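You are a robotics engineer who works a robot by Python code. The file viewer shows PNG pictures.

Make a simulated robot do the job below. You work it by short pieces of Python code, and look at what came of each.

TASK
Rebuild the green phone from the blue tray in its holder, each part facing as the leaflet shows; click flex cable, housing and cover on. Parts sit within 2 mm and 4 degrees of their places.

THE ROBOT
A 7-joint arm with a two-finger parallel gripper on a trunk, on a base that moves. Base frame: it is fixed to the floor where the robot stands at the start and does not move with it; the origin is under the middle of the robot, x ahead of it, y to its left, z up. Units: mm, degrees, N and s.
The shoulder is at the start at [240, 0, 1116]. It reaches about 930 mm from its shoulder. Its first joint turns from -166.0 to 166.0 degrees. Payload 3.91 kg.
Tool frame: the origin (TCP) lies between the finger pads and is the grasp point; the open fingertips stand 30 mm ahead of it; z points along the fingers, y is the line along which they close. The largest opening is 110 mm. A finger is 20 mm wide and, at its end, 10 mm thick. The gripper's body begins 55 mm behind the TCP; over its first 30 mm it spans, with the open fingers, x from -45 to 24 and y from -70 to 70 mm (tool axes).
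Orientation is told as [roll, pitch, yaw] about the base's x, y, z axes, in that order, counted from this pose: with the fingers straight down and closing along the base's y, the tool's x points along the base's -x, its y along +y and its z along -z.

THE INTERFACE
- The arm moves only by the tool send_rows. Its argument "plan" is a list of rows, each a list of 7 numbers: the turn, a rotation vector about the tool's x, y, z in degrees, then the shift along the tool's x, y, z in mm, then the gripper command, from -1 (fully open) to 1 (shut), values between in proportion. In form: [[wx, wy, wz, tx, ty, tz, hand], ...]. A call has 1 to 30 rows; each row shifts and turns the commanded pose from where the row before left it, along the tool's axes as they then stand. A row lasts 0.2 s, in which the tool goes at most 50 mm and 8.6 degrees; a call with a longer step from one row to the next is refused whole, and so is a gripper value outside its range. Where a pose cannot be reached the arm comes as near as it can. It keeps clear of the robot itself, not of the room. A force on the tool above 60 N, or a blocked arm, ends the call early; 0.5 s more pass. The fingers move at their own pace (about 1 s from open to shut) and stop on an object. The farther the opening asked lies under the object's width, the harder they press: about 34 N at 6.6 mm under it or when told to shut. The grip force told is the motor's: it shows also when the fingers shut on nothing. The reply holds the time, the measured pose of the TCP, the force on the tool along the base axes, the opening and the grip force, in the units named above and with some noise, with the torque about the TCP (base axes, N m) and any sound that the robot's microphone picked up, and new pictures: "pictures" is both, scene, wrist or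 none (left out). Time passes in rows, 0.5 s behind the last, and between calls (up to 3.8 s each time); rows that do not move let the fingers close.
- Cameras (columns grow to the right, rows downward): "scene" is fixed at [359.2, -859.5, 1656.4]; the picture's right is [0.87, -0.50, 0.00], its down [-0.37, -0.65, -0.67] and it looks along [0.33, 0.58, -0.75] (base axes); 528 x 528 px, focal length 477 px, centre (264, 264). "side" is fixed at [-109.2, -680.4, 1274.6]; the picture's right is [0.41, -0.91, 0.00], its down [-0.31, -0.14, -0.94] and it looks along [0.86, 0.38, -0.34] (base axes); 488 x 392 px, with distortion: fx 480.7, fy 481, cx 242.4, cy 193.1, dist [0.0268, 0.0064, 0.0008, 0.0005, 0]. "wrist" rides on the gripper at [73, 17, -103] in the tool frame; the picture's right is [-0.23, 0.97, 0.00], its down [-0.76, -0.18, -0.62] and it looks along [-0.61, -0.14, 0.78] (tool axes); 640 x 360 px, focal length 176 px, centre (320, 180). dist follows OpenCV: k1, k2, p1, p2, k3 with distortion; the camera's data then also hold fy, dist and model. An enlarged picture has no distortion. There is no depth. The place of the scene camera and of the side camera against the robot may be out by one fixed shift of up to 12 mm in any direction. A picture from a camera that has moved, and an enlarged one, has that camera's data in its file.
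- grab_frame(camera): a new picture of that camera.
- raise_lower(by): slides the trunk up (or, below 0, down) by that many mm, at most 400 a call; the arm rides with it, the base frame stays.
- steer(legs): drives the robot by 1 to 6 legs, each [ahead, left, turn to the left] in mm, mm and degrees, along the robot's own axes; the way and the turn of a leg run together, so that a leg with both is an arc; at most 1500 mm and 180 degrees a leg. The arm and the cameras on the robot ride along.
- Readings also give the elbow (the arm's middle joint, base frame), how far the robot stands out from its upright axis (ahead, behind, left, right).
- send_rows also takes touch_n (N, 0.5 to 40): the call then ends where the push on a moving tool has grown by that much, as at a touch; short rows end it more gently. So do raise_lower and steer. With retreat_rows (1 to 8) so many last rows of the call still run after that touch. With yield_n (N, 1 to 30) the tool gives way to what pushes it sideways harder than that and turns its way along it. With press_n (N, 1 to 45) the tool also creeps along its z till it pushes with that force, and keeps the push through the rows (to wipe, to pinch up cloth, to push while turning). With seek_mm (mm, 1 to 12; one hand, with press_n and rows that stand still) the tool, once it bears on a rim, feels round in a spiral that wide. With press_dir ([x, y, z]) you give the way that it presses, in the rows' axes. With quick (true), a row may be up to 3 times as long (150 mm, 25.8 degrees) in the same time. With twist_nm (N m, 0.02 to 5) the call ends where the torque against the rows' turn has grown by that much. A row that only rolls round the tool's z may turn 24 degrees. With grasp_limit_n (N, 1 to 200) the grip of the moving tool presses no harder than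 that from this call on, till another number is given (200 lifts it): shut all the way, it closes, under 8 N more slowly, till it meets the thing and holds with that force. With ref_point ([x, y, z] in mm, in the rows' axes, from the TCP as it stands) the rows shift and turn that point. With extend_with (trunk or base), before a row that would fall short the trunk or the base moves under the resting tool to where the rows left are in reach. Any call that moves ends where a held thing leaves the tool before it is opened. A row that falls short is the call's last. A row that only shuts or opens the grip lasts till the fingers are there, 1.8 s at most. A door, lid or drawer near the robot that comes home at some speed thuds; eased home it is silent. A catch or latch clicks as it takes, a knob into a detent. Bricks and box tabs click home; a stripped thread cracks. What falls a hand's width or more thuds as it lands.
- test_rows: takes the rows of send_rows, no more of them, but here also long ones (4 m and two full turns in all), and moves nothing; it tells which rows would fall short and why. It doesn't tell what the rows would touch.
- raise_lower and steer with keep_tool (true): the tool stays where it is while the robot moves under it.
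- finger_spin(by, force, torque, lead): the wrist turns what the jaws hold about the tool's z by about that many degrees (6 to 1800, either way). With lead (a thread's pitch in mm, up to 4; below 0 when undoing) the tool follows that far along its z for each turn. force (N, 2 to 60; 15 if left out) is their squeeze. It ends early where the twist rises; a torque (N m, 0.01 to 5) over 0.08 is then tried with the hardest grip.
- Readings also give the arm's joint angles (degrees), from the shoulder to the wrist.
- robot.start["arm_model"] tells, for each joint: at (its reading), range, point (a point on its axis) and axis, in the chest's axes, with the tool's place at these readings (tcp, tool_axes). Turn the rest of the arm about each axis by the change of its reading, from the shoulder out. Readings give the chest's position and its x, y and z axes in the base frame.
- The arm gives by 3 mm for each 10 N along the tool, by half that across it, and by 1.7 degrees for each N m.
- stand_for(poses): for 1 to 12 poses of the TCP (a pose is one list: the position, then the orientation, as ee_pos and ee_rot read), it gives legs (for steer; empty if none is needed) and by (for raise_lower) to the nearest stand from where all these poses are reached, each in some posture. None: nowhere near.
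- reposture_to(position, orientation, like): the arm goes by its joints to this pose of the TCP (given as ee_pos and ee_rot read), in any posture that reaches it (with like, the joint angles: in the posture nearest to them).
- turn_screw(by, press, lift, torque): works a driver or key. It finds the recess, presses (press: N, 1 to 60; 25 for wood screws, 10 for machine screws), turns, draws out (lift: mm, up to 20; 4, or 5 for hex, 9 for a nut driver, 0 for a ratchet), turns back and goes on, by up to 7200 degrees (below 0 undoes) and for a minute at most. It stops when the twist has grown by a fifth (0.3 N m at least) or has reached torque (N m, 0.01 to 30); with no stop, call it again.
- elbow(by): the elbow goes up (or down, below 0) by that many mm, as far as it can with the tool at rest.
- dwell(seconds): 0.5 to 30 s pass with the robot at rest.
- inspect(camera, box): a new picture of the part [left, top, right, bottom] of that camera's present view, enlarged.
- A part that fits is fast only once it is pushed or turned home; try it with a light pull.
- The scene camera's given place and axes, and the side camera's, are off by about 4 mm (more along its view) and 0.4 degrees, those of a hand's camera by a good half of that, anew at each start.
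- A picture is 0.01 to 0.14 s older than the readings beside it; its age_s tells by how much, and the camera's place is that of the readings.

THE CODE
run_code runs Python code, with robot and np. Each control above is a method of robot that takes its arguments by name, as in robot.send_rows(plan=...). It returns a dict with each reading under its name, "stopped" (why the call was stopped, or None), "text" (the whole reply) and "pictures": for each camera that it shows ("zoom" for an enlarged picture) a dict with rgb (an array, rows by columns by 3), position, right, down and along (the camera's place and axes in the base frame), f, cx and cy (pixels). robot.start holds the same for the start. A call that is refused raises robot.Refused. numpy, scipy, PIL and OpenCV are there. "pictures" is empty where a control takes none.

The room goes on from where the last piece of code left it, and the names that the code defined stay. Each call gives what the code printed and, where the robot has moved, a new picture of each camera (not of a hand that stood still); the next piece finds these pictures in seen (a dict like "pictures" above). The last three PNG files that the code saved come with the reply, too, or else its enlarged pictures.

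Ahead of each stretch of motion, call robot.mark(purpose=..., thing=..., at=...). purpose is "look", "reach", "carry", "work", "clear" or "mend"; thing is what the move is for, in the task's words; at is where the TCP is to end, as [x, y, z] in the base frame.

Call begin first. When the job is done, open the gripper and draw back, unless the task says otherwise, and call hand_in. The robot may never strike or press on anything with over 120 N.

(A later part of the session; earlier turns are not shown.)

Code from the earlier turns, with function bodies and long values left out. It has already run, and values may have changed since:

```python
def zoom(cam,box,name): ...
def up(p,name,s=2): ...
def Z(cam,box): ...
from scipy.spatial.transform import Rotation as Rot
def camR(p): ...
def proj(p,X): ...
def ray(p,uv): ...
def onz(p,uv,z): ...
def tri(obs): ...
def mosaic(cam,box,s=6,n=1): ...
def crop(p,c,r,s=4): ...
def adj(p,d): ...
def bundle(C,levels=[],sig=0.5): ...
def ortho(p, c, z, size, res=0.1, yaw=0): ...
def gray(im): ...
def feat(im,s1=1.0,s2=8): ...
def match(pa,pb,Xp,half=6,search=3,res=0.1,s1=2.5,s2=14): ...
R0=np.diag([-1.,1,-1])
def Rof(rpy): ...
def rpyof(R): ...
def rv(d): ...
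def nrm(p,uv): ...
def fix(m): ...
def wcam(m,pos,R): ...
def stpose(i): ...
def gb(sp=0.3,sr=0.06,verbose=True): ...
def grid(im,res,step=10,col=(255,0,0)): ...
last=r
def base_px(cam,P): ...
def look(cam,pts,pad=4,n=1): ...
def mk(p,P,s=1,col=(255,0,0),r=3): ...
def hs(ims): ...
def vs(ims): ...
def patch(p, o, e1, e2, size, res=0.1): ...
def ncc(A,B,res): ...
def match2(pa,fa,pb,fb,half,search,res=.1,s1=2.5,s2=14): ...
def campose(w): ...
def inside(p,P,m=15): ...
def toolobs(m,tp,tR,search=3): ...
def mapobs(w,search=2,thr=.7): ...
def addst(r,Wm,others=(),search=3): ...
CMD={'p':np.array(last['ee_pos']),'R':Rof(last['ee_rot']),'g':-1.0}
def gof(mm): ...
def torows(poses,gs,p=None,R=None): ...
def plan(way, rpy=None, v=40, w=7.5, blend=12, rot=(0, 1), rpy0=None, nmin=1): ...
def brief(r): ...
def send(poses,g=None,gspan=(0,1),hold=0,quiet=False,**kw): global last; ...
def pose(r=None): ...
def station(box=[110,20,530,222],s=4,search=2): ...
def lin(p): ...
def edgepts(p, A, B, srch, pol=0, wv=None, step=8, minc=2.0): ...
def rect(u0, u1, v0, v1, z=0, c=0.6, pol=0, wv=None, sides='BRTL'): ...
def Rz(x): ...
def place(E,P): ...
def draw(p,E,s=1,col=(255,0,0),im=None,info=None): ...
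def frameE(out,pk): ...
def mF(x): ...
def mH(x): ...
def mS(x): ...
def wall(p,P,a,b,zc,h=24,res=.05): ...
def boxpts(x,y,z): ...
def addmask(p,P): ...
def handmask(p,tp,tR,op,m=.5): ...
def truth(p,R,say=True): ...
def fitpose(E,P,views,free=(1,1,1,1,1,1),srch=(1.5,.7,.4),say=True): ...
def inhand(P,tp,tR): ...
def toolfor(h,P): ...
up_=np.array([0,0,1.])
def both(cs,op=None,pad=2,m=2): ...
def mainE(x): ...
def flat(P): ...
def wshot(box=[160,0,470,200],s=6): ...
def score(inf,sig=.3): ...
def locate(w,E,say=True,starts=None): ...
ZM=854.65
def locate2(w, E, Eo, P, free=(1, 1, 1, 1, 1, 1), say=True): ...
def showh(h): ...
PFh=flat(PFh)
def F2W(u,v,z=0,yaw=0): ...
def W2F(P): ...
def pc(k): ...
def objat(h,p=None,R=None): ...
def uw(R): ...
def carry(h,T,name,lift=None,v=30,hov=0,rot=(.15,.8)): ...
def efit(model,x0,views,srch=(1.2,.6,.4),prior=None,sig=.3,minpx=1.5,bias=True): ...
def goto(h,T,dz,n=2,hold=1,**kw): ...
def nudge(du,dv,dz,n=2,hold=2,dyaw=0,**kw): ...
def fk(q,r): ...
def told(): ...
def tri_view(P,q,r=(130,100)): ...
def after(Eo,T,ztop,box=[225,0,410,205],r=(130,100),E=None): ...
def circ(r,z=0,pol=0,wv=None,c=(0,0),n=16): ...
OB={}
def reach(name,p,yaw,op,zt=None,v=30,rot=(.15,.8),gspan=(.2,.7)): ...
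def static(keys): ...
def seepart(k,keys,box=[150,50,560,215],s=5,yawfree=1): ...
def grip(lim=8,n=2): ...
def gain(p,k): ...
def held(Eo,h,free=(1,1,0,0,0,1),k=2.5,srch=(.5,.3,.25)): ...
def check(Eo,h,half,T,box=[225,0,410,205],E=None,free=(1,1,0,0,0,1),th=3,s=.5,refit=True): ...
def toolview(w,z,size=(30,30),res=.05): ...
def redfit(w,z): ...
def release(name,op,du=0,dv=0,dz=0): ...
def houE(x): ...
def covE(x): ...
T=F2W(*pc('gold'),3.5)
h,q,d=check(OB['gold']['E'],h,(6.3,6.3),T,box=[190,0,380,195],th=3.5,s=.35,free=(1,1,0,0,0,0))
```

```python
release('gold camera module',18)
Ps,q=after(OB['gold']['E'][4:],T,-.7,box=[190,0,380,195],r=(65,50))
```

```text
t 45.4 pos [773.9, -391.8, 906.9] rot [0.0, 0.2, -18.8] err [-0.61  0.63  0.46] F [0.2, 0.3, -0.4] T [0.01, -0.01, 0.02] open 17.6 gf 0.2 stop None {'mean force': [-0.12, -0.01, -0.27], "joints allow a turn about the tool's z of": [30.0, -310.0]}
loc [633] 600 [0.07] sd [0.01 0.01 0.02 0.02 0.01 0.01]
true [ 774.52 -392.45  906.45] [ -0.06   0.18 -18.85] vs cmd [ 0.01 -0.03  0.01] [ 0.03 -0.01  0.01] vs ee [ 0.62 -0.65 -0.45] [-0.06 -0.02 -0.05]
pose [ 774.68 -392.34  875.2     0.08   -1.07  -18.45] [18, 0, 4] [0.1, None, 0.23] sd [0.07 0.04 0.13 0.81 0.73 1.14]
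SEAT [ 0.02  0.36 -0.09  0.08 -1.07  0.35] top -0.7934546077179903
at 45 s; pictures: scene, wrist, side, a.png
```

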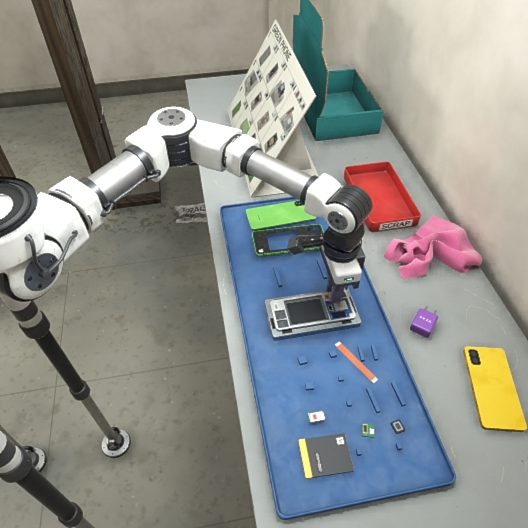

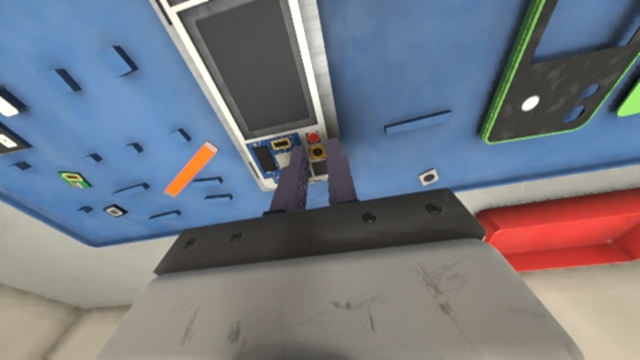

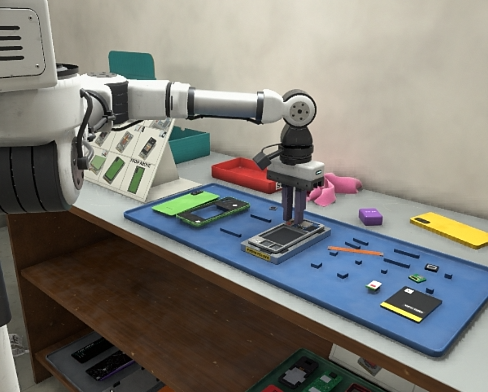

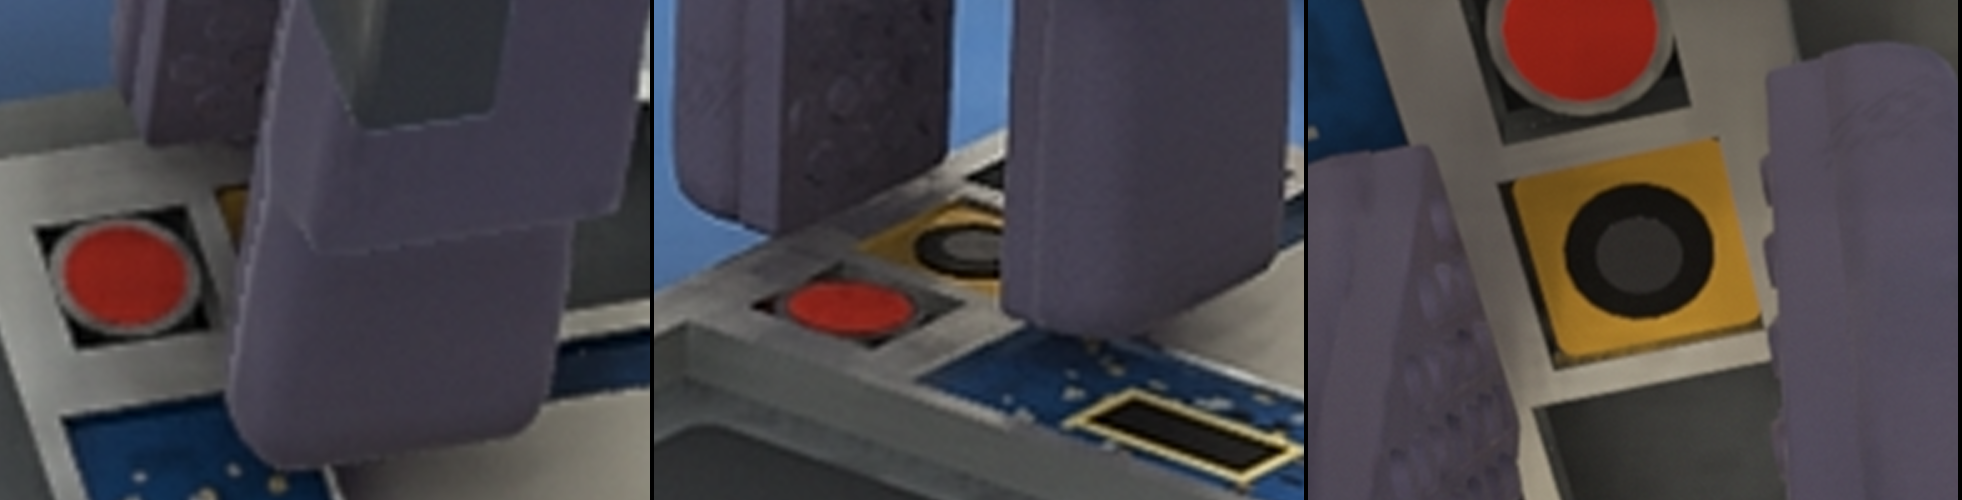

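```python
P=OB['silv']['P']
reach('silver camera module',[P[0],P[1],ZM+30+1.7],P[5],24.5)
q,P,h=seepart('silv',['silv'],box=[110,0,380,200],s=5)
```

```text
t 47.7 pos [873.7, -311.1, 884.7] rot [-0.1, -0.3, 5.3] err [-0.1   0.03 -1.65] F [1.1, -1.0, -0.2] T [-0.03, 0.01, -0.01] open 23.6 gf 0.1 stop None {"joints allow a turn about the tool's z of": [40.0, -300.0]}
loc [182] 155 [0.11] sd [0.05 0.02 0.05 0.02 0.05 0.03]
true [ 874.11 -310.43  885.87] [-0.22 -0.14  5.29] vs cmd [ 0.31  0.69 -0.48] [-0.22 -0.14  0.3 ] vs ee [0.41 0.67 1.17] [-0.12  0.16 -0.01]
pose [ 873.8  -311.13  858.24   -0.      0.      5.  ] [52] [0.13] sd [0.01 0.01 0.   0.   0.   0.14]
moved [ 0. -0. -0. -0.  0.  0.]
in hand [ 0.44 -0.56 27.63] [ 0.22  0.14 -0.29]
told [-1.08 -1.22 -0.39  0.12 -0.06 -0.01]
at 48 s; pictures: scene, wrist, side, a.png
```

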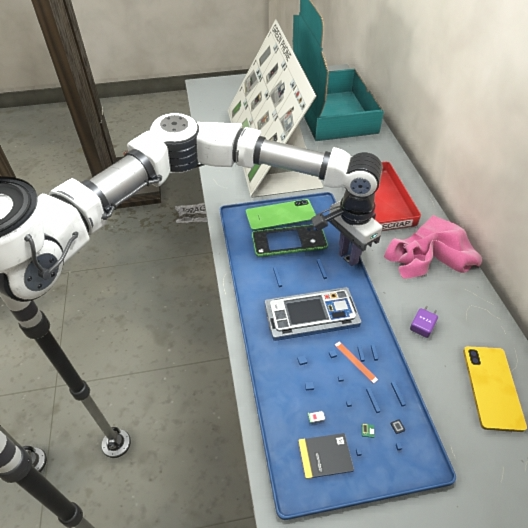

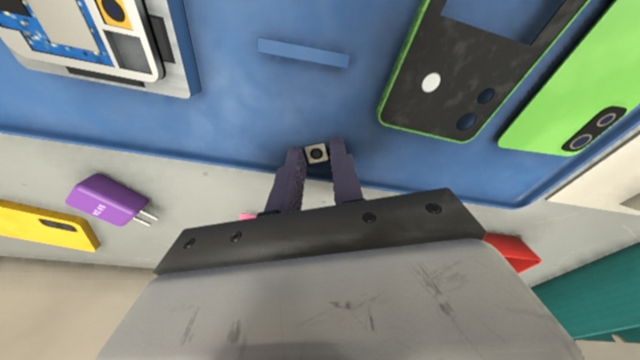

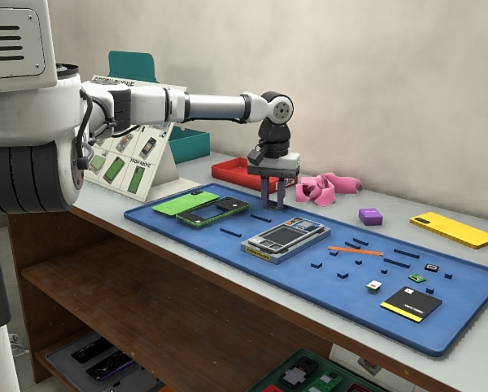

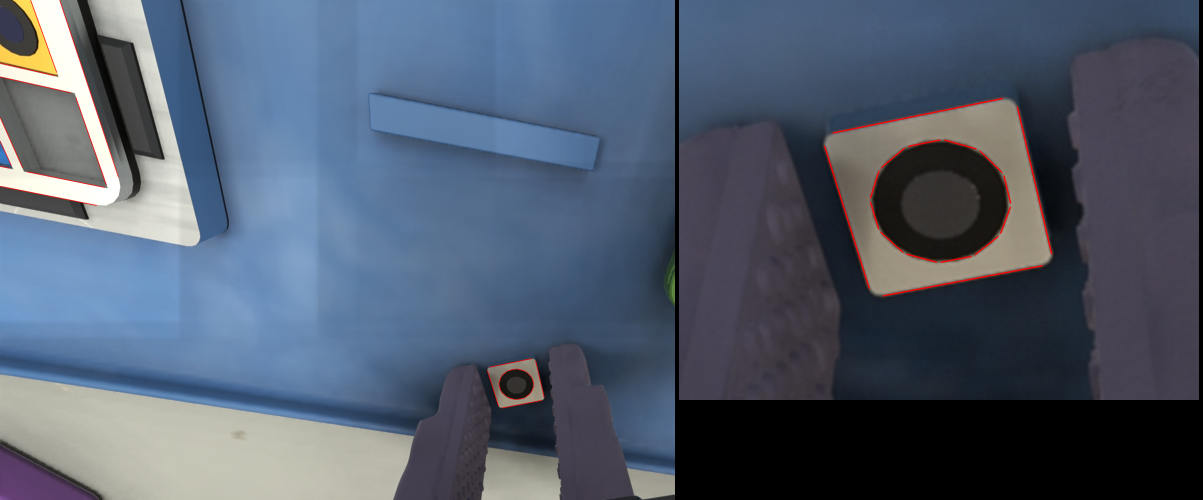

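```python
def sq(h,yaw=0): 
    a=Rot.from_matrix(R0@h[1]).as_euler('xyz',degrees=True);return (np.array([h[0][0],.2,h[0][2]]),R0@Rz([a[0],a[1],yaw]))
grip(7)
h,im=held(OB['silv']['E'],sq(h),(1,1,0,0,0,0),k=1.5)
assert 14.5<last['opening']<17
T=F2W(*pc('silv'),3.5)
carry(h,T,'silver camera module into its pocket',hov=2.2)
h,q,d=check(OB['silv']['E'],h,(8.3,8.3),T,box=[190,0,380,195],th=3.5,s=.35,free=(1,1,0,0,0,0))
```

```text
t 48.9 pos [873.1, -311.0, 886.4] rot [-0.1, -0.2, 5.3] err [-1.01 -0.57  0.53] F [0.3, -0.1, -0.5] T [-0.01, 0.01, 0.0] open 15.7 gf 6.8 stop None {'mean force': [0.07, -0.15, 0.09], "joints allow a turn about the tool's z of": [40.0, -300.0]}
pose [ 873.65 -310.42  858.23   -0.      0.      5.29] [43] [0.1] sd [0.01 0.02 0.   0.   0.   0.  ]
in hand [ 0.53  0.16 27.63] [0.22 0.14 0.  ]
t 51.4 pos [790.0, -399.3, 907.8] rot [0.2, -0.2, -19.0] err [-1.11 -0.93 -1.53] F [0.0, -0.1, -0.3] T [0.01, 0.02, -0.02] open 15.7 gf 7.2 stop None {"joints allow a turn about the tool's z of": [30.0, -320.0]}
pose [ 790.7  -398.17  881.69   -0.     -0.    -18.8 ] [21] [0.21] sd [0.02 0.02 0.   0.   0.   0.  ]
in hand [ 0.52  0.16 27.63] [0.22 0.14 0.  ]
loc [605] 572 [0.08] sd [0.01 0.01 0.03 0.02 0.02 0.01]
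true [ 791.17 -398.98  908.6 ] [  0.08  -0.06 -18.95] vs cmd [ 0.07 -0.62 -0.73] [ 0.31  0.08 -0.16] vs ee [1.17 0.32 0.8 ] [-0.12  0.14  0.05]
OFF [ 0.23 -0.41  1.48  0.31  0.08 -0.15] told [-0.38 -0.98 -0.85  0.05 -0.09  0.07]
at 51 s; pictures: scene, wrist, side, a.png
```

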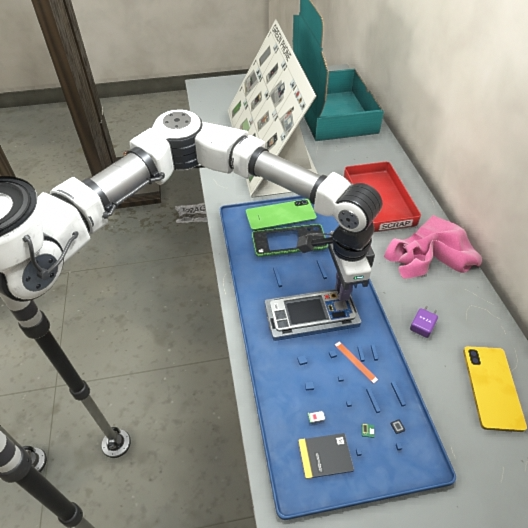

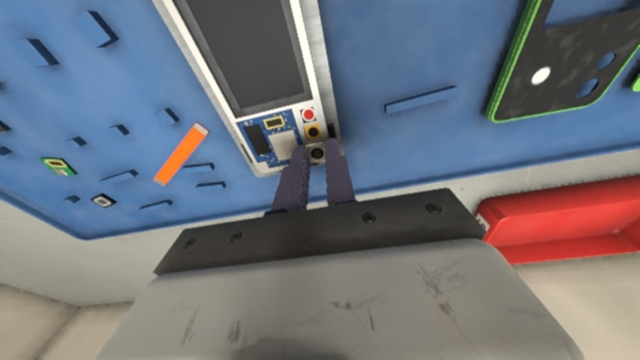

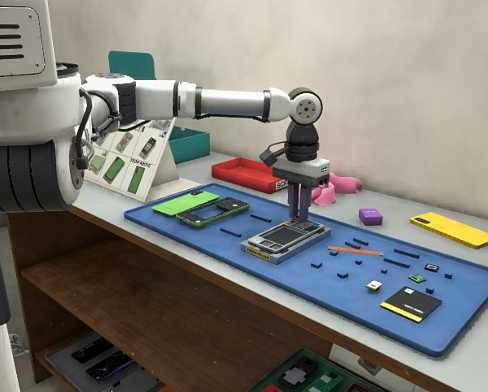

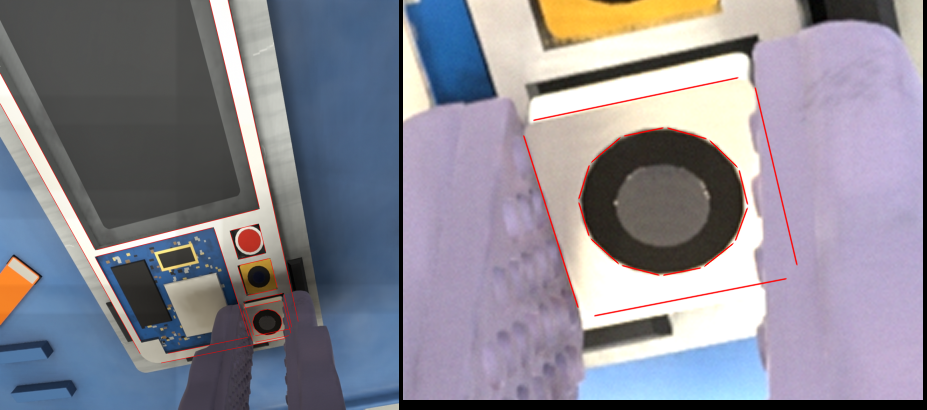

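```python
nudge(-d[0],-d[1]-.3,-1.1-d[2],n=3,hold=1)
h,q,d=check(OB['silv']['E'],h,(8.3,8.3),T,box=[190,0,380,195],th=3.5,s=.35,free=(1,1,0,0,0,0))
if max(abs(d[0]),abs(d[1]))<.5 and d[2]<-.3:
    release('silver camera module',22)
    Ps,q=after(OB['silv']['E'][4:],T,-.7,box=[190,0,380,195],r=(65,50))
```

```text
t 52.3 pos [790.6, -398.4, 905.2] rot [0.2, -0.2, -19.0] err [-0.39  0.4  -0.83] F [-0.1, 0.3, -0.5] T [0.02, 0.01, 0.03] open 15.7 gf 7.1 stop None {"joints allow a turn about the tool's z of": [30.0, -320.0]}
pose [ 790.6  -398.45  878.39    0.31    0.08  -18.95] [21] [0.21] sd [0.02 0.02 0.   0.   0.   0.  ]
in hand [ 0.52  0.16 27.63] [0.22 0.14 0.  ]
loc [597] 561 [0.08] sd [0.01 0.01 0.03 0.03 0.02 0.01]
true [ 791.17 -398.88  906.41] [  0.08  -0.05 -18.94] vs cmd [ 0.18 -0.08  0.38] [-0.    0.01  0.01] vs ee [ 0.57 -0.48  1.21] [-0.12  0.15  0.06]
OFF [ 0.19 -0.32 -0.72  0.3   0.09 -0.14] told [-1.45 -1.14  0.27  0.05 -0.04  0.07]
t 53.7 pos [790.7, -398.4, 905.1] rot [0.2, -0.2, -19.0] err [-0.47  0.48 -1.31] F [0.2, -1.1, 0.6] T [0.02, 0.03, 0.01] open 21.6 gf 0.1 stop None {'mean force': [0.05, 0.05, -0.13], "joints allow a turn about the tool's z of": [30.0, -320.0]}
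loc [619] 569 [0.11] sd [0.01 0.01 0.03 0.02 0.01 0.01]
true [ 791.21 -398.93  906.31] [  0.1   -0.05 -18.94] vs cmd [ 0.04 -0.04 -0.1 ] [ 0.02  0.   -0.  ] vs ee [ 0.51 -0.53  1.21] [-0.1   0.15  0.06]
pose [ 790.74 -398.51  875.07   -0.07   -1.64  -18.76] [24, 0, 7] [0.06, None, 0.18] sd [0.04 0.03 0.08 0.49 0.46 0.86]
SEAT [ 0.16 -0.31 -0.22 -0.07 -1.64  0.03] top -0.924622434491539
at 54 s; pictures: scene, wrist, side, a.png
```

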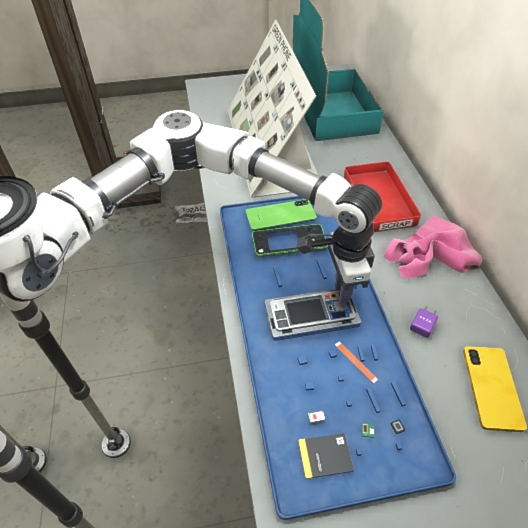

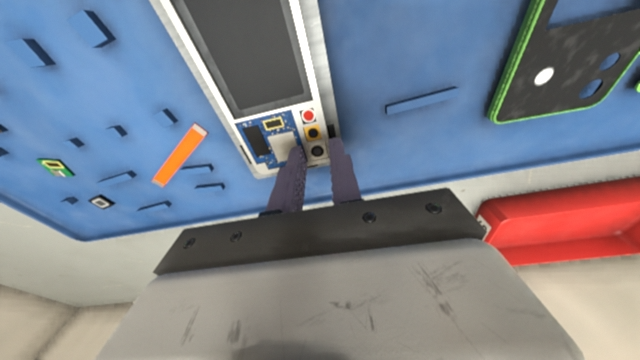

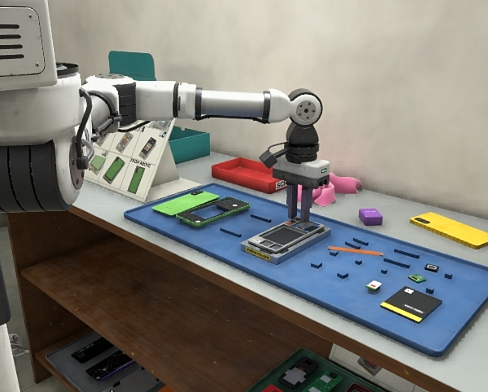

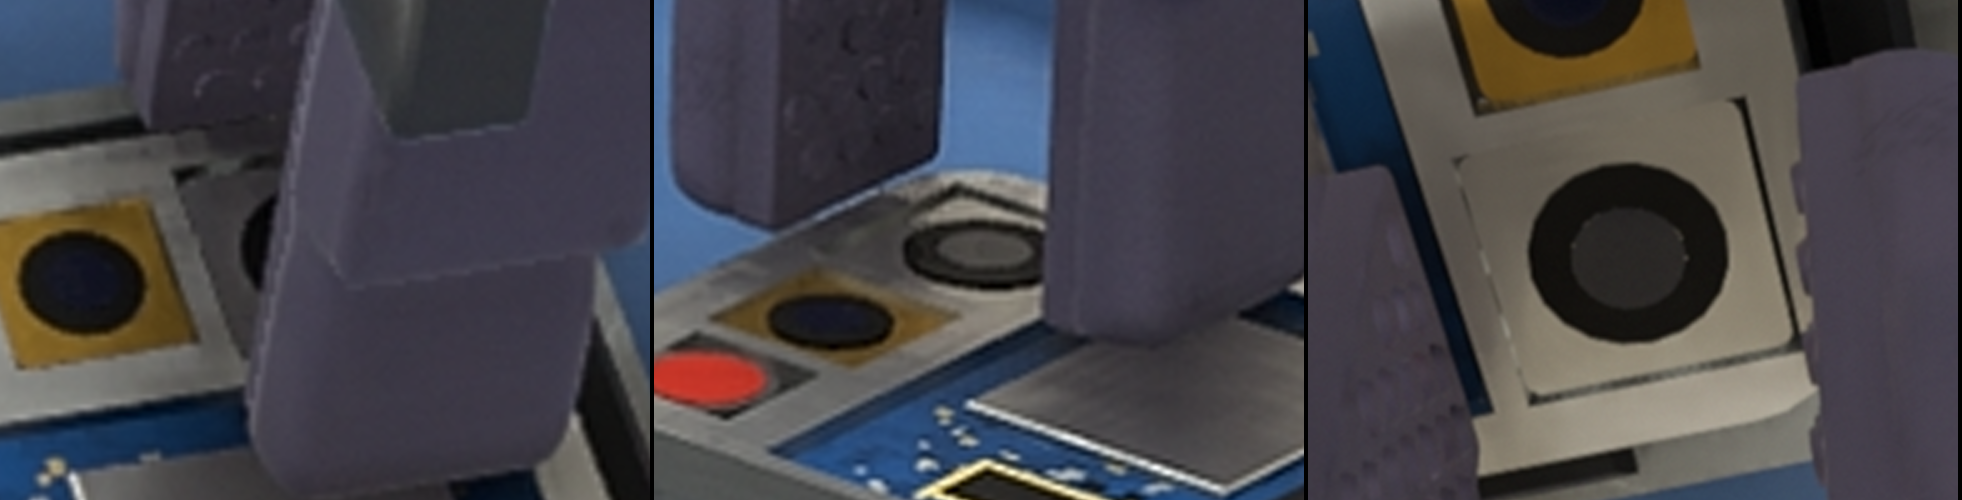

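```python
m=mosaic('side',[62,105,143,170],n=4)
up(crop(m,(165,150),(125,115),5),'a.png',1)
P=OB['spk']['P']
v=[look('scene',[P[:3]],n=3),look('side',[P[:3]],n=3)]
up(hs([gain(crop(m,proj(m,P[:3]),(65,55),4),1.8)['rgb'] for m in v]+[gain(crop(wshot([50,170,156,230]),(320,180),(100,73),3),1.8)['rgb']]),'b.png',1)
```

```text
at 54 s; pictures: a.png, b.png
```

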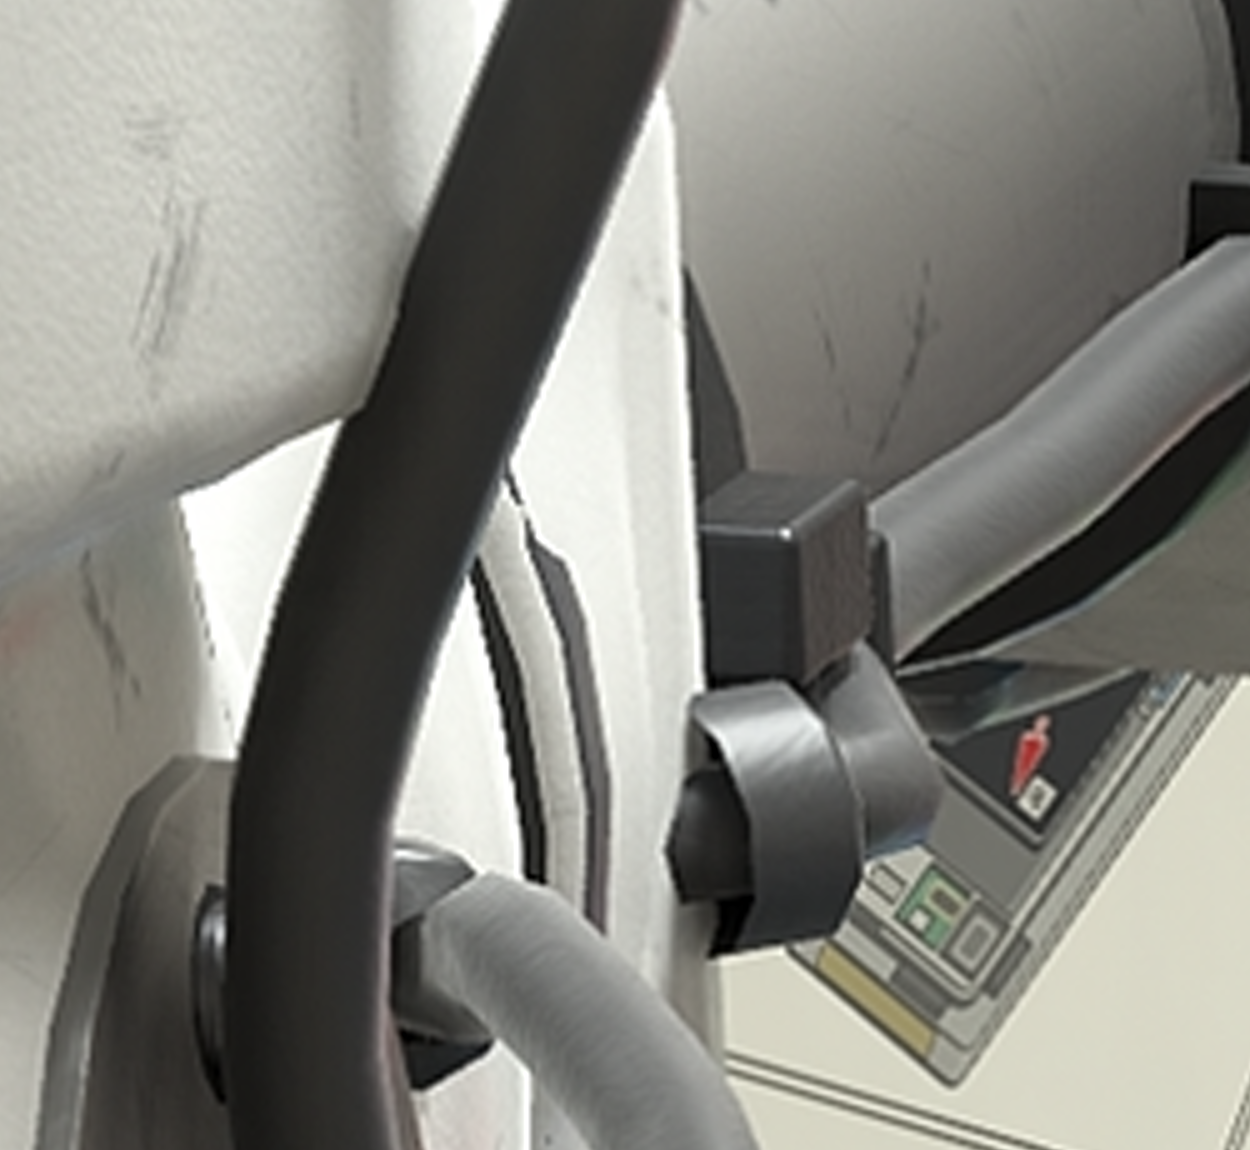

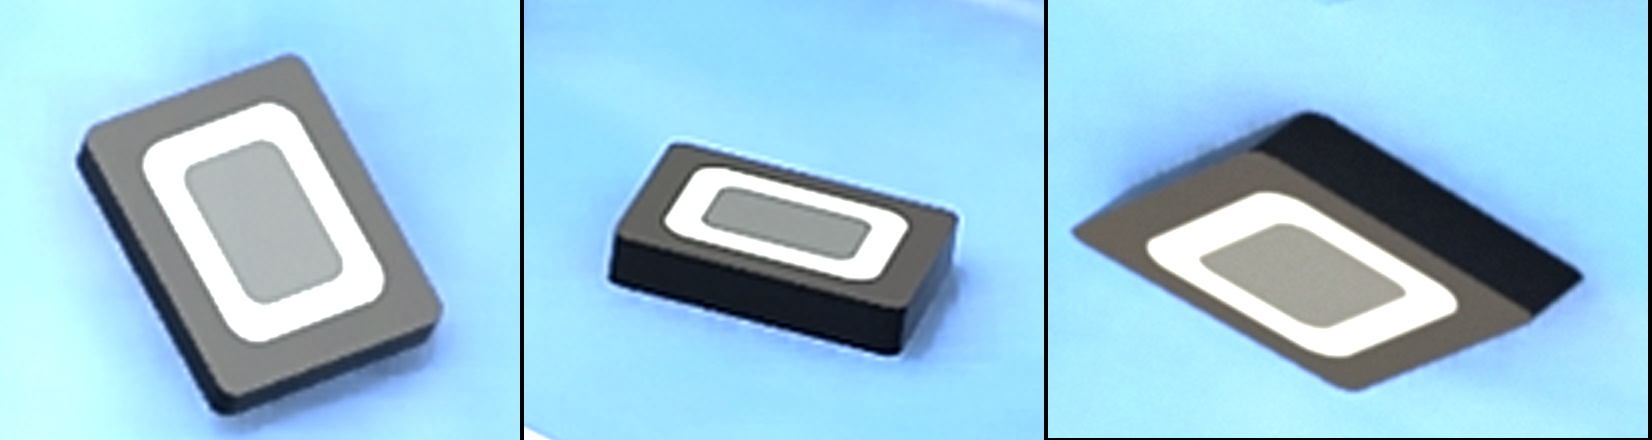

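```python
def reach(name,p,yaw,op,zt=None,v=32,rot=(.08,.88),gspan=(.2,.7)):
    p=np.array(p,float);p0=CMD['p'];zt=max(p0[2],p[2],PFh[2]+30)+16 if zt is None else zt
    ps=plan([np.r_[p0[:2],zt+2],np.r_[p[:2],zt],p],[0,0,yaw],v=v,w=8.4,blend=6,rot=rot)
    t=robot.test_rows(plan=torows(ps[:30],[0]*30))['text'];print(len(ps),t);assert t.startswith('every row')
    robot.mark(purpose='reach',thing=name,at=p.round(1).tolist())
    return send(ps,gof(op),gspan=gspan,hold=1)
def carry(h,T,name,lift=None,v=30,hov=0,rot=(.08,.92)):
    p,R=toolfor(h,T);p0=CMD['p'];zt=max(p0[2]+14,p[2]+hov+14) if lift is None else lift
    ps=plan([np.r_[p0[:2],zt+2],np.r_[p[:2],zt],p+hov*up_],uw(R),v=v,w=8.4,blend=6,rot=rot)
    t=robot.test_rows(plan=torows(ps[:30],[0]*30))['text'];print(len(ps),t);assert t.startswith('every row')
    robot.mark(purpose='carry',thing=name,at=p.round(1).tolist())
    return send(ps,hold=1)
P=OB['spk']['P']
reach('speaker',[P[0],P[1],ZM+30+2.6],P[5]+90,26)
q,P,h=seepart('spk',['spk','bat','grn','sim'],box=[250,30,640,240],s=5)
```

```text
20 every row is in reach
t 58.2 pos [717.2, -669.9, 888.4] rot [0.0, 0.0, 80.3] err [-0.82 -1.54  1.15] F [0.5, 0.5, 0.4] T [-0.03, -0.01, 0.0] open 24.8 gf 0.0 stop None {"joints allow a turn about the tool's z of": [150.0, -190.0]}
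loc [506] 373 [0.18] sd [0.01 0.02 0.03 0.01 0.01 0.01]
true [ 718.26 -668.57  889.2 ] [-0.23  0.15 80.19] vs cmd [ 0.24 -0.2   1.95] [-0.23  0.15  0.02] vs ee [1.06 1.33 0.8 ] [-0.23  0.15 -0.11]
pose [ 718.02 -668.35  858.71    0.     -0.     -9.75] [82] [0.14] sd [0.01 0.01 0.   0.   0.   0.11]
moved [ 0.    0.01  0.    0.   -0.    0.08]
in hand [-0.25  0.39 30.49] [  0.15   0.23 -89.94]
told [-0.77 -1.58 -1.29  0.42 -0.19  0.16]
at 58 s; pictures: scene, wrist, side, a.png
```

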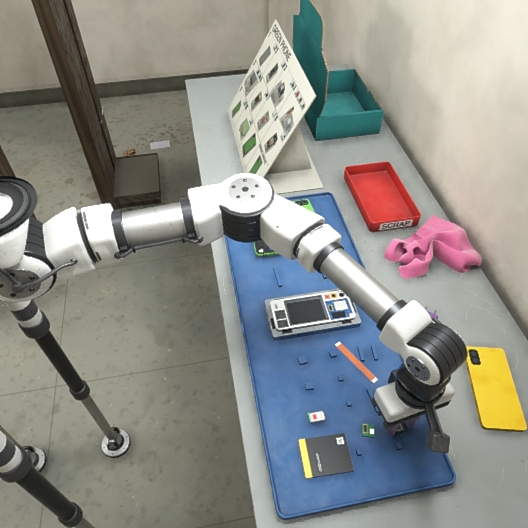

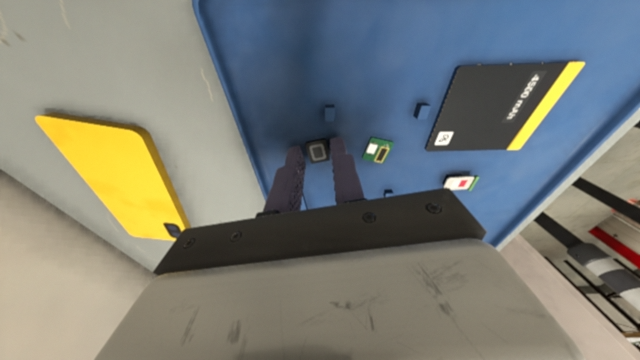

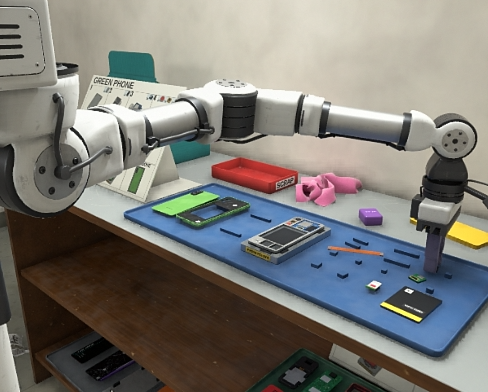

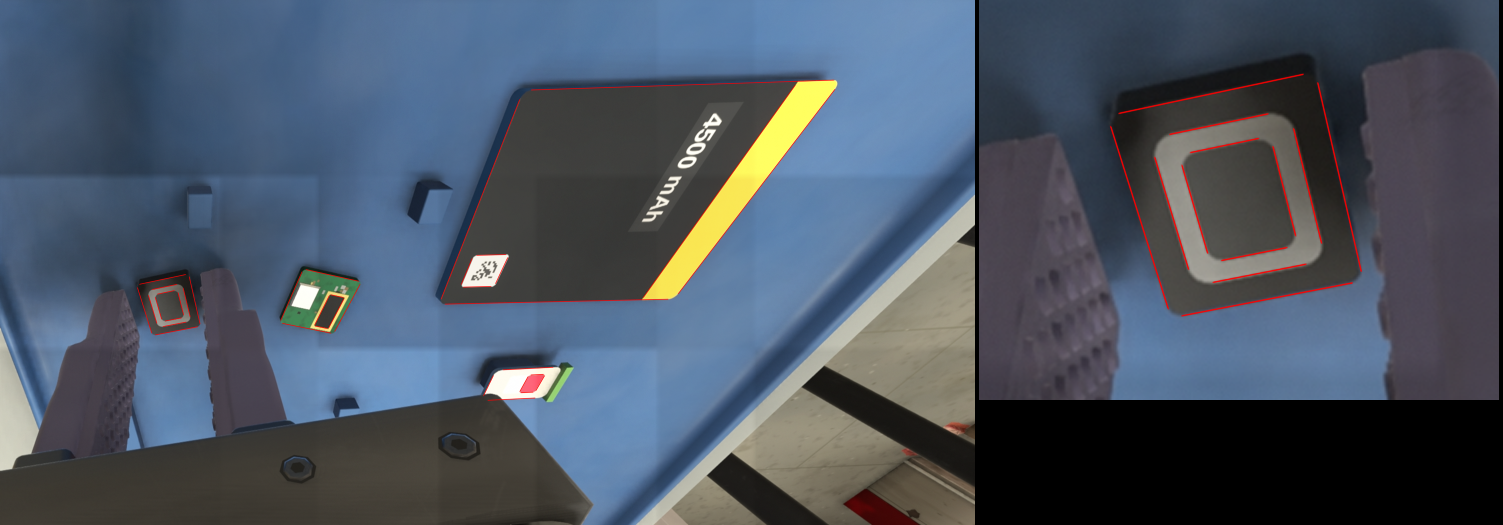

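```python
def settle(h,zt):
    # shift so that the part's top centre comes to (0,0.2,zt) in the tool
    p=CMD['p']+CMD['R']@(h[0]-[0,.2,zt]);p0=CMD['p'].copy();n=2 if np.linalg.norm(p-p0)>2 else 1
    return send([(p0+(p-p0)*(i+1)/n,CMD['R']) for i in range(n)],hold=1)
settle(h,27.5)
q,P,h=seepart('spk',['spk','bat','grn','sim'],box=[250,30,640,240],s=5)
if 26.9<h[0][2]<28.4:
    grip(7)
    h,im=held(OB['spk']['E'],sq(h,-90),(1,1,0,0,0,0),k=2);up(im,'a.png',1)
```

```text
t 59.0 pos [716.9, -667.4, 886.1] rot [0.0, 0.0, 80.3] err [-1.22  0.9  -0.11] F [0.1, -0.5, 0.8] T [0.01, -0.01, -0.02] open 24.8 gf 0.0 stop None {"joints allow a turn about the tool's z of": [150.0, -190.0]}
loc [514] 367 [0.18] sd [0.01 0.02 0.03 0.01 0.01 0.01]
true [ 717.66 -667.58  886.32] [-0.23  0.16 80.2 ] vs cmd [-0.46  0.72  0.11] [0.01 0.02 0.01] vs ee [ 0.76 -0.18  0.22] [-0.23  0.16 -0.1 ]
pose [ 718.02 -668.35  858.71    0.     -0.     -9.72] [86] [0.13] sd [0.01 0.01 0.   0.   0.   0.1 ]
moved [ 0.01  0.01  0.    0.   -0.    0.1 ]
in hand [ 0.62 -0.38 27.61] [  0.16   0.23 -89.92]
told [-1.23 -1.78  0.31  0.2  -0.1   0.24]
t 60.4 pos [716.9, -667.4, 886.1] rot [0.0, 0.0, 80.3] err [-0.76  0.18 -0.22] F [0.2, -0.1, -0.1] T [0.04, 0.0, 0.0] open 17.2 gf 5.0 stop None {'mean force': [0.08, -0.08, -0.05], "joints allow a turn about the tool's z of": [150.0, -190.0]}
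pose [ 717.47 -668.47  858.71    0.     -0.     -9.8 ] [72] [0.16] sd [0.01 0.01 0.   0.   0.   0.  ]
in hand [ 0.83  0.14 27.61] [  0.16   0.23 -90.  ]
at 60 s; pictures: scene, wrist, side, a.png
```

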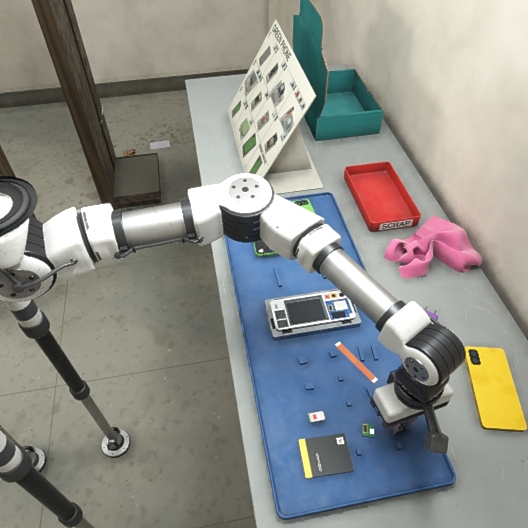

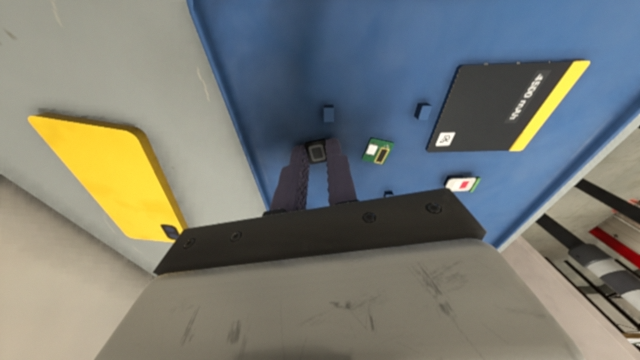

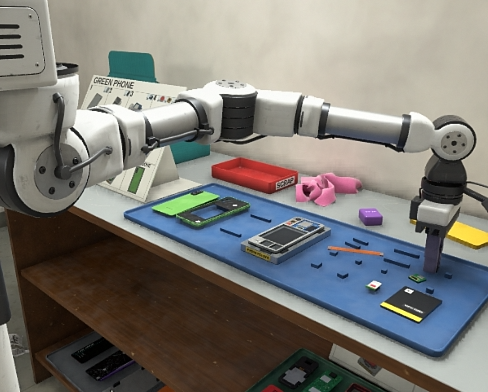

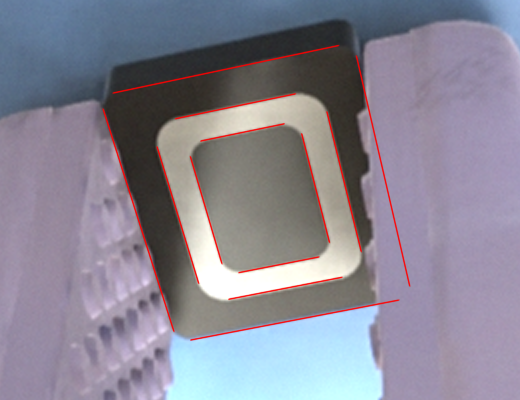

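```python
T=F2W(*pc('spk'),4.0,90)
carry(h,T,'speaker into its pocket',hov=3.2)
h,q,d=check(OB['spk']['E'],h,(9,10.5),T,box=[190,0,380,195],th=4,s=.35,free=(1,1,0,0,0,0))
```

```text
16 every row is in reach
t 64.0 pos [645.6, -400.7, 909.6] rot [-0.2, 0.0, 161.1] err [-1.77 -0.31 -1.21] F [-0.5, 0.3, 1.0] T [-0.03, 0.01, 0.05] open 17.2 gf 5.0 stop None {"joints allow a turn about the tool's z of": [230.0, -110.0]}
pose [ 648.24 -400.72  883.19    0.     -0.     71.2 ] [76] [0.14] sd [0.01 0.01 0.   0.   0.   0.  ]
in hand [ 0.85  0.14 27.61] [  0.16   0.23 -90.  ]
loc [656] 568 [0.08] sd [0.01 0.02 0.02 0.02 0.01 0.01]
true [ 646.61 -399.26  910.14] [ -0.22   0.16 161.08] vs cmd [-0.76  1.13 -0.67] [ 0.   -0.01 -0.13] vs ee [1.01 1.44 0.54] [-0.02  0.16 -0.02]
OFF [-1.07  0.82  2.53  0.01  0.   -0.13] told [ 0.11 -1.52 -0.81  0.05 -0.14  0.1 ]
at 64 s; pictures: scene, wrist, side, a.png
```

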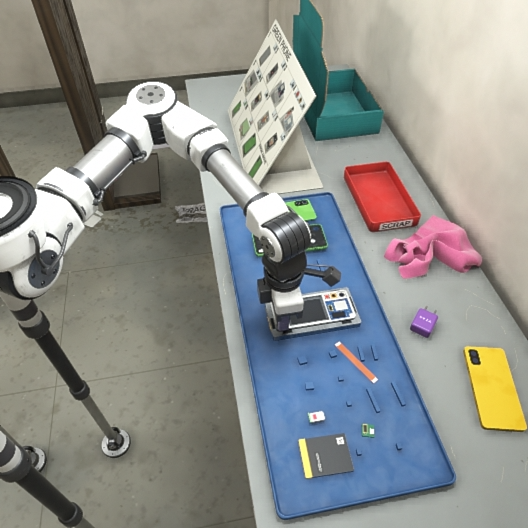

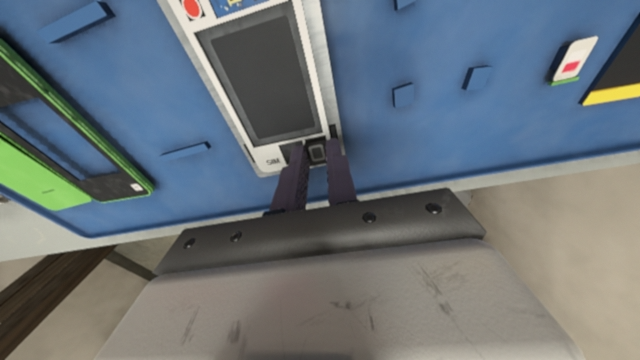

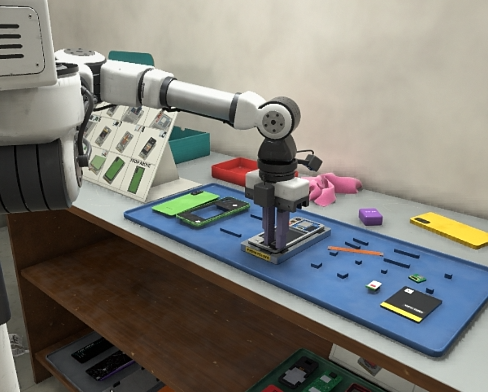

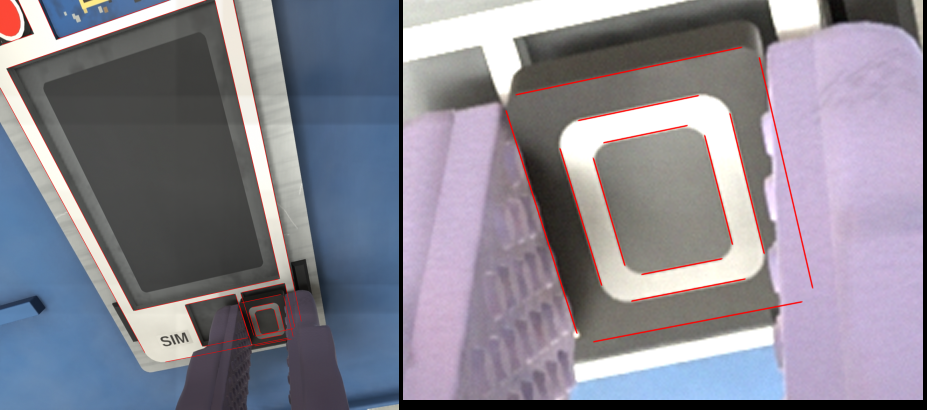

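```python
nudge(-d[0],-d[1],-1.3-d[2],n=3,hold=2)
h,q,d=check(OB['spk']['E'],h,(9,10.5),T,box=[190,0,380,195],th=4,s=.35,free=(1,1,0,0,0,0))
if max(abs(d[0]),abs(d[1]))<.55 and d[2]<-.3:
    release('speaker',24)
    Ps,q=after(OB['spk']['E'][4:],T,-.2,box=[190,0,380,195],r=(65,50))
```

```text
t 65.1 pos [647.3, -401.1, 905.5] rot [-0.2, 0.0, 161.1] err [-0.06 -0.72 -0.81] F [0.1, -0.8, 0.1] T [0.03, -0.01, 0.02] open 17.2 gf 5.3 stop None {'mean force': [0.08, 0.34, -0.35], "joints allow a turn about the tool's z of": [230.0, -110.0]}
pose [ 648.24 -400.72  878.69    0.01    0.     71.08] [77] [0.19] sd [0.01 0.01 0.   0.   0.   0.  ]
in hand [ 0.87  0.14 27.61] [  0.16   0.23 -90.  ]
loc [647] 554 [0.09] sd [0.01 0.01 0.02 0.02 0.01 0.01]
true [ 647.29 -400.65  906.06] [ -0.24   0.15 161.06] vs cmd [-0.07 -0.27 -0.25] [-0.02 -0.   -0.02] vs ee [-0.01  0.45  0.56] [-0.04  0.15 -0.04]
OFF [ 0.04 -0.27 -1.55  0.01 -0.01 -0.14] told [ 0.66 -1.72 -1.2   0.08 -0.08  0.06]
t 66.1 pos [647.3, -401.1, 905.5] rot [-0.2, 0.0, 161.1] err [ 0.01 -0.45 -0.56] F [-0.4, -0.1, -0.8] T [0.0, -0.02, 0.01] open 24.3 gf 0.1 stop None {'mean force': [-0.07, 0.1, -0.05], "joints allow a turn about the tool's z of": [230.0, -110.0]}
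loc [700] 582 [0.09] sd [0.01 0.01 0.02 0.02 0.01 0.01]
true [ 647.29 -400.67  906.03] [ -0.25   0.14 161.06] vs cmd [ 0.   -0.02 -0.02] [-0.01 -0.01 -0.  ] vs ee [-0.01  0.43  0.53] [-0.05  0.14 -0.04]
pose [ 648.25 -400.89  875.68    0.17   -0.17   70.64] [52, 0, 9] [0.06, None, 0.19] sd [0.02 0.02 0.05 0.17 0.41 0.15]
SEAT [ 0.09 -0.16 -0.12  0.17 -0.17 -0.56] top -0.31830928635849887
at 66 s; pictures: scene, wrist, side, a.png
```

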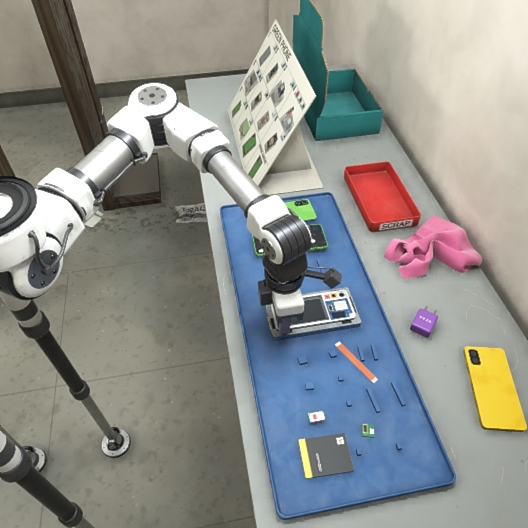

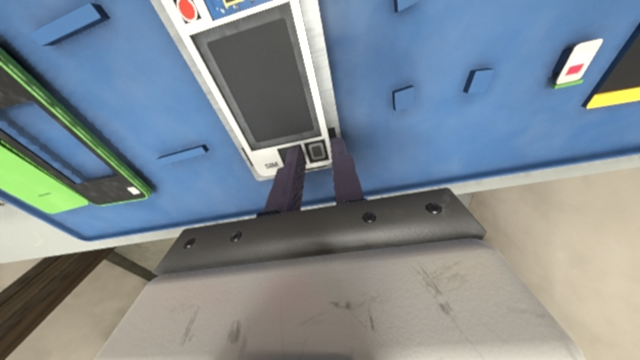

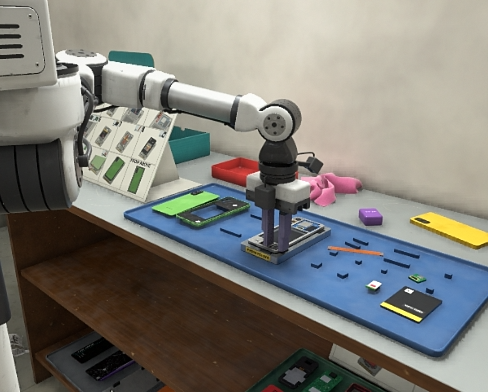

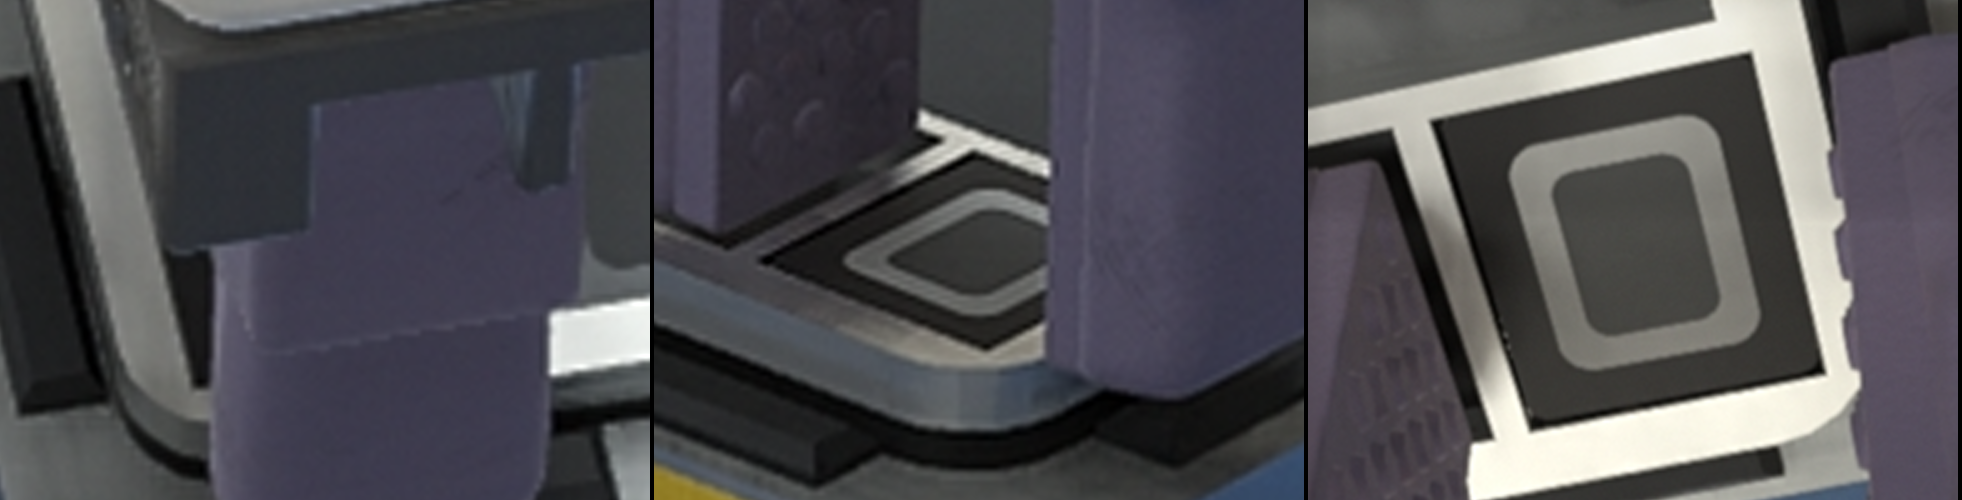

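```python
P=OB['grn']['P']
reach('green charging board',[P[0],P[1],ZM+30+1.5],P[5]+180,29)
q,P,h=seepart('grn',['grn','bat','sim'],box=[40,100,640,290],s=5)
```

```text
13 every row is in reach
t 69.0 pos [668.5, -650.2, 885.1] rot [0.3, -0.1, 144.6] err [-1.18 -1.37 -1.05] F [-0.1, 0.0, 0.3] T [-0.01, -0.01, 0.0] open 27.4 gf 0.0 stop None {"joints allow a turn about the tool's z of": [220.0, -120.0]}
loc [334] 245 [0.18] sd [0.02 0.01 0.03 0.01 0.02 0.01]
true [ 669.86 -649.06  885.21] [  0.11  -0.17 144.53] vs cmd [ 0.18 -0.22 -0.94] [ 0.11 -0.17  0.05] vs ee [1.36 1.14 0.11] [-0.19 -0.07 -0.07]
pose [ 669.64 -648.85  857.55    0.     -0.    -35.69] [66] [0.2] sd [0.01 0.02 0.   0.   0.   0.12]
moved [-0.04 -0.01  0.    0.   -0.   -0.17]
in hand [-0.22 -0.1  27.66] [  0.11  -0.17 179.77]
told [-0.24 -1.05 -0.98  0.13 -0.15 -0.02]
at 69 s; pictures: scene, wrist, side
```

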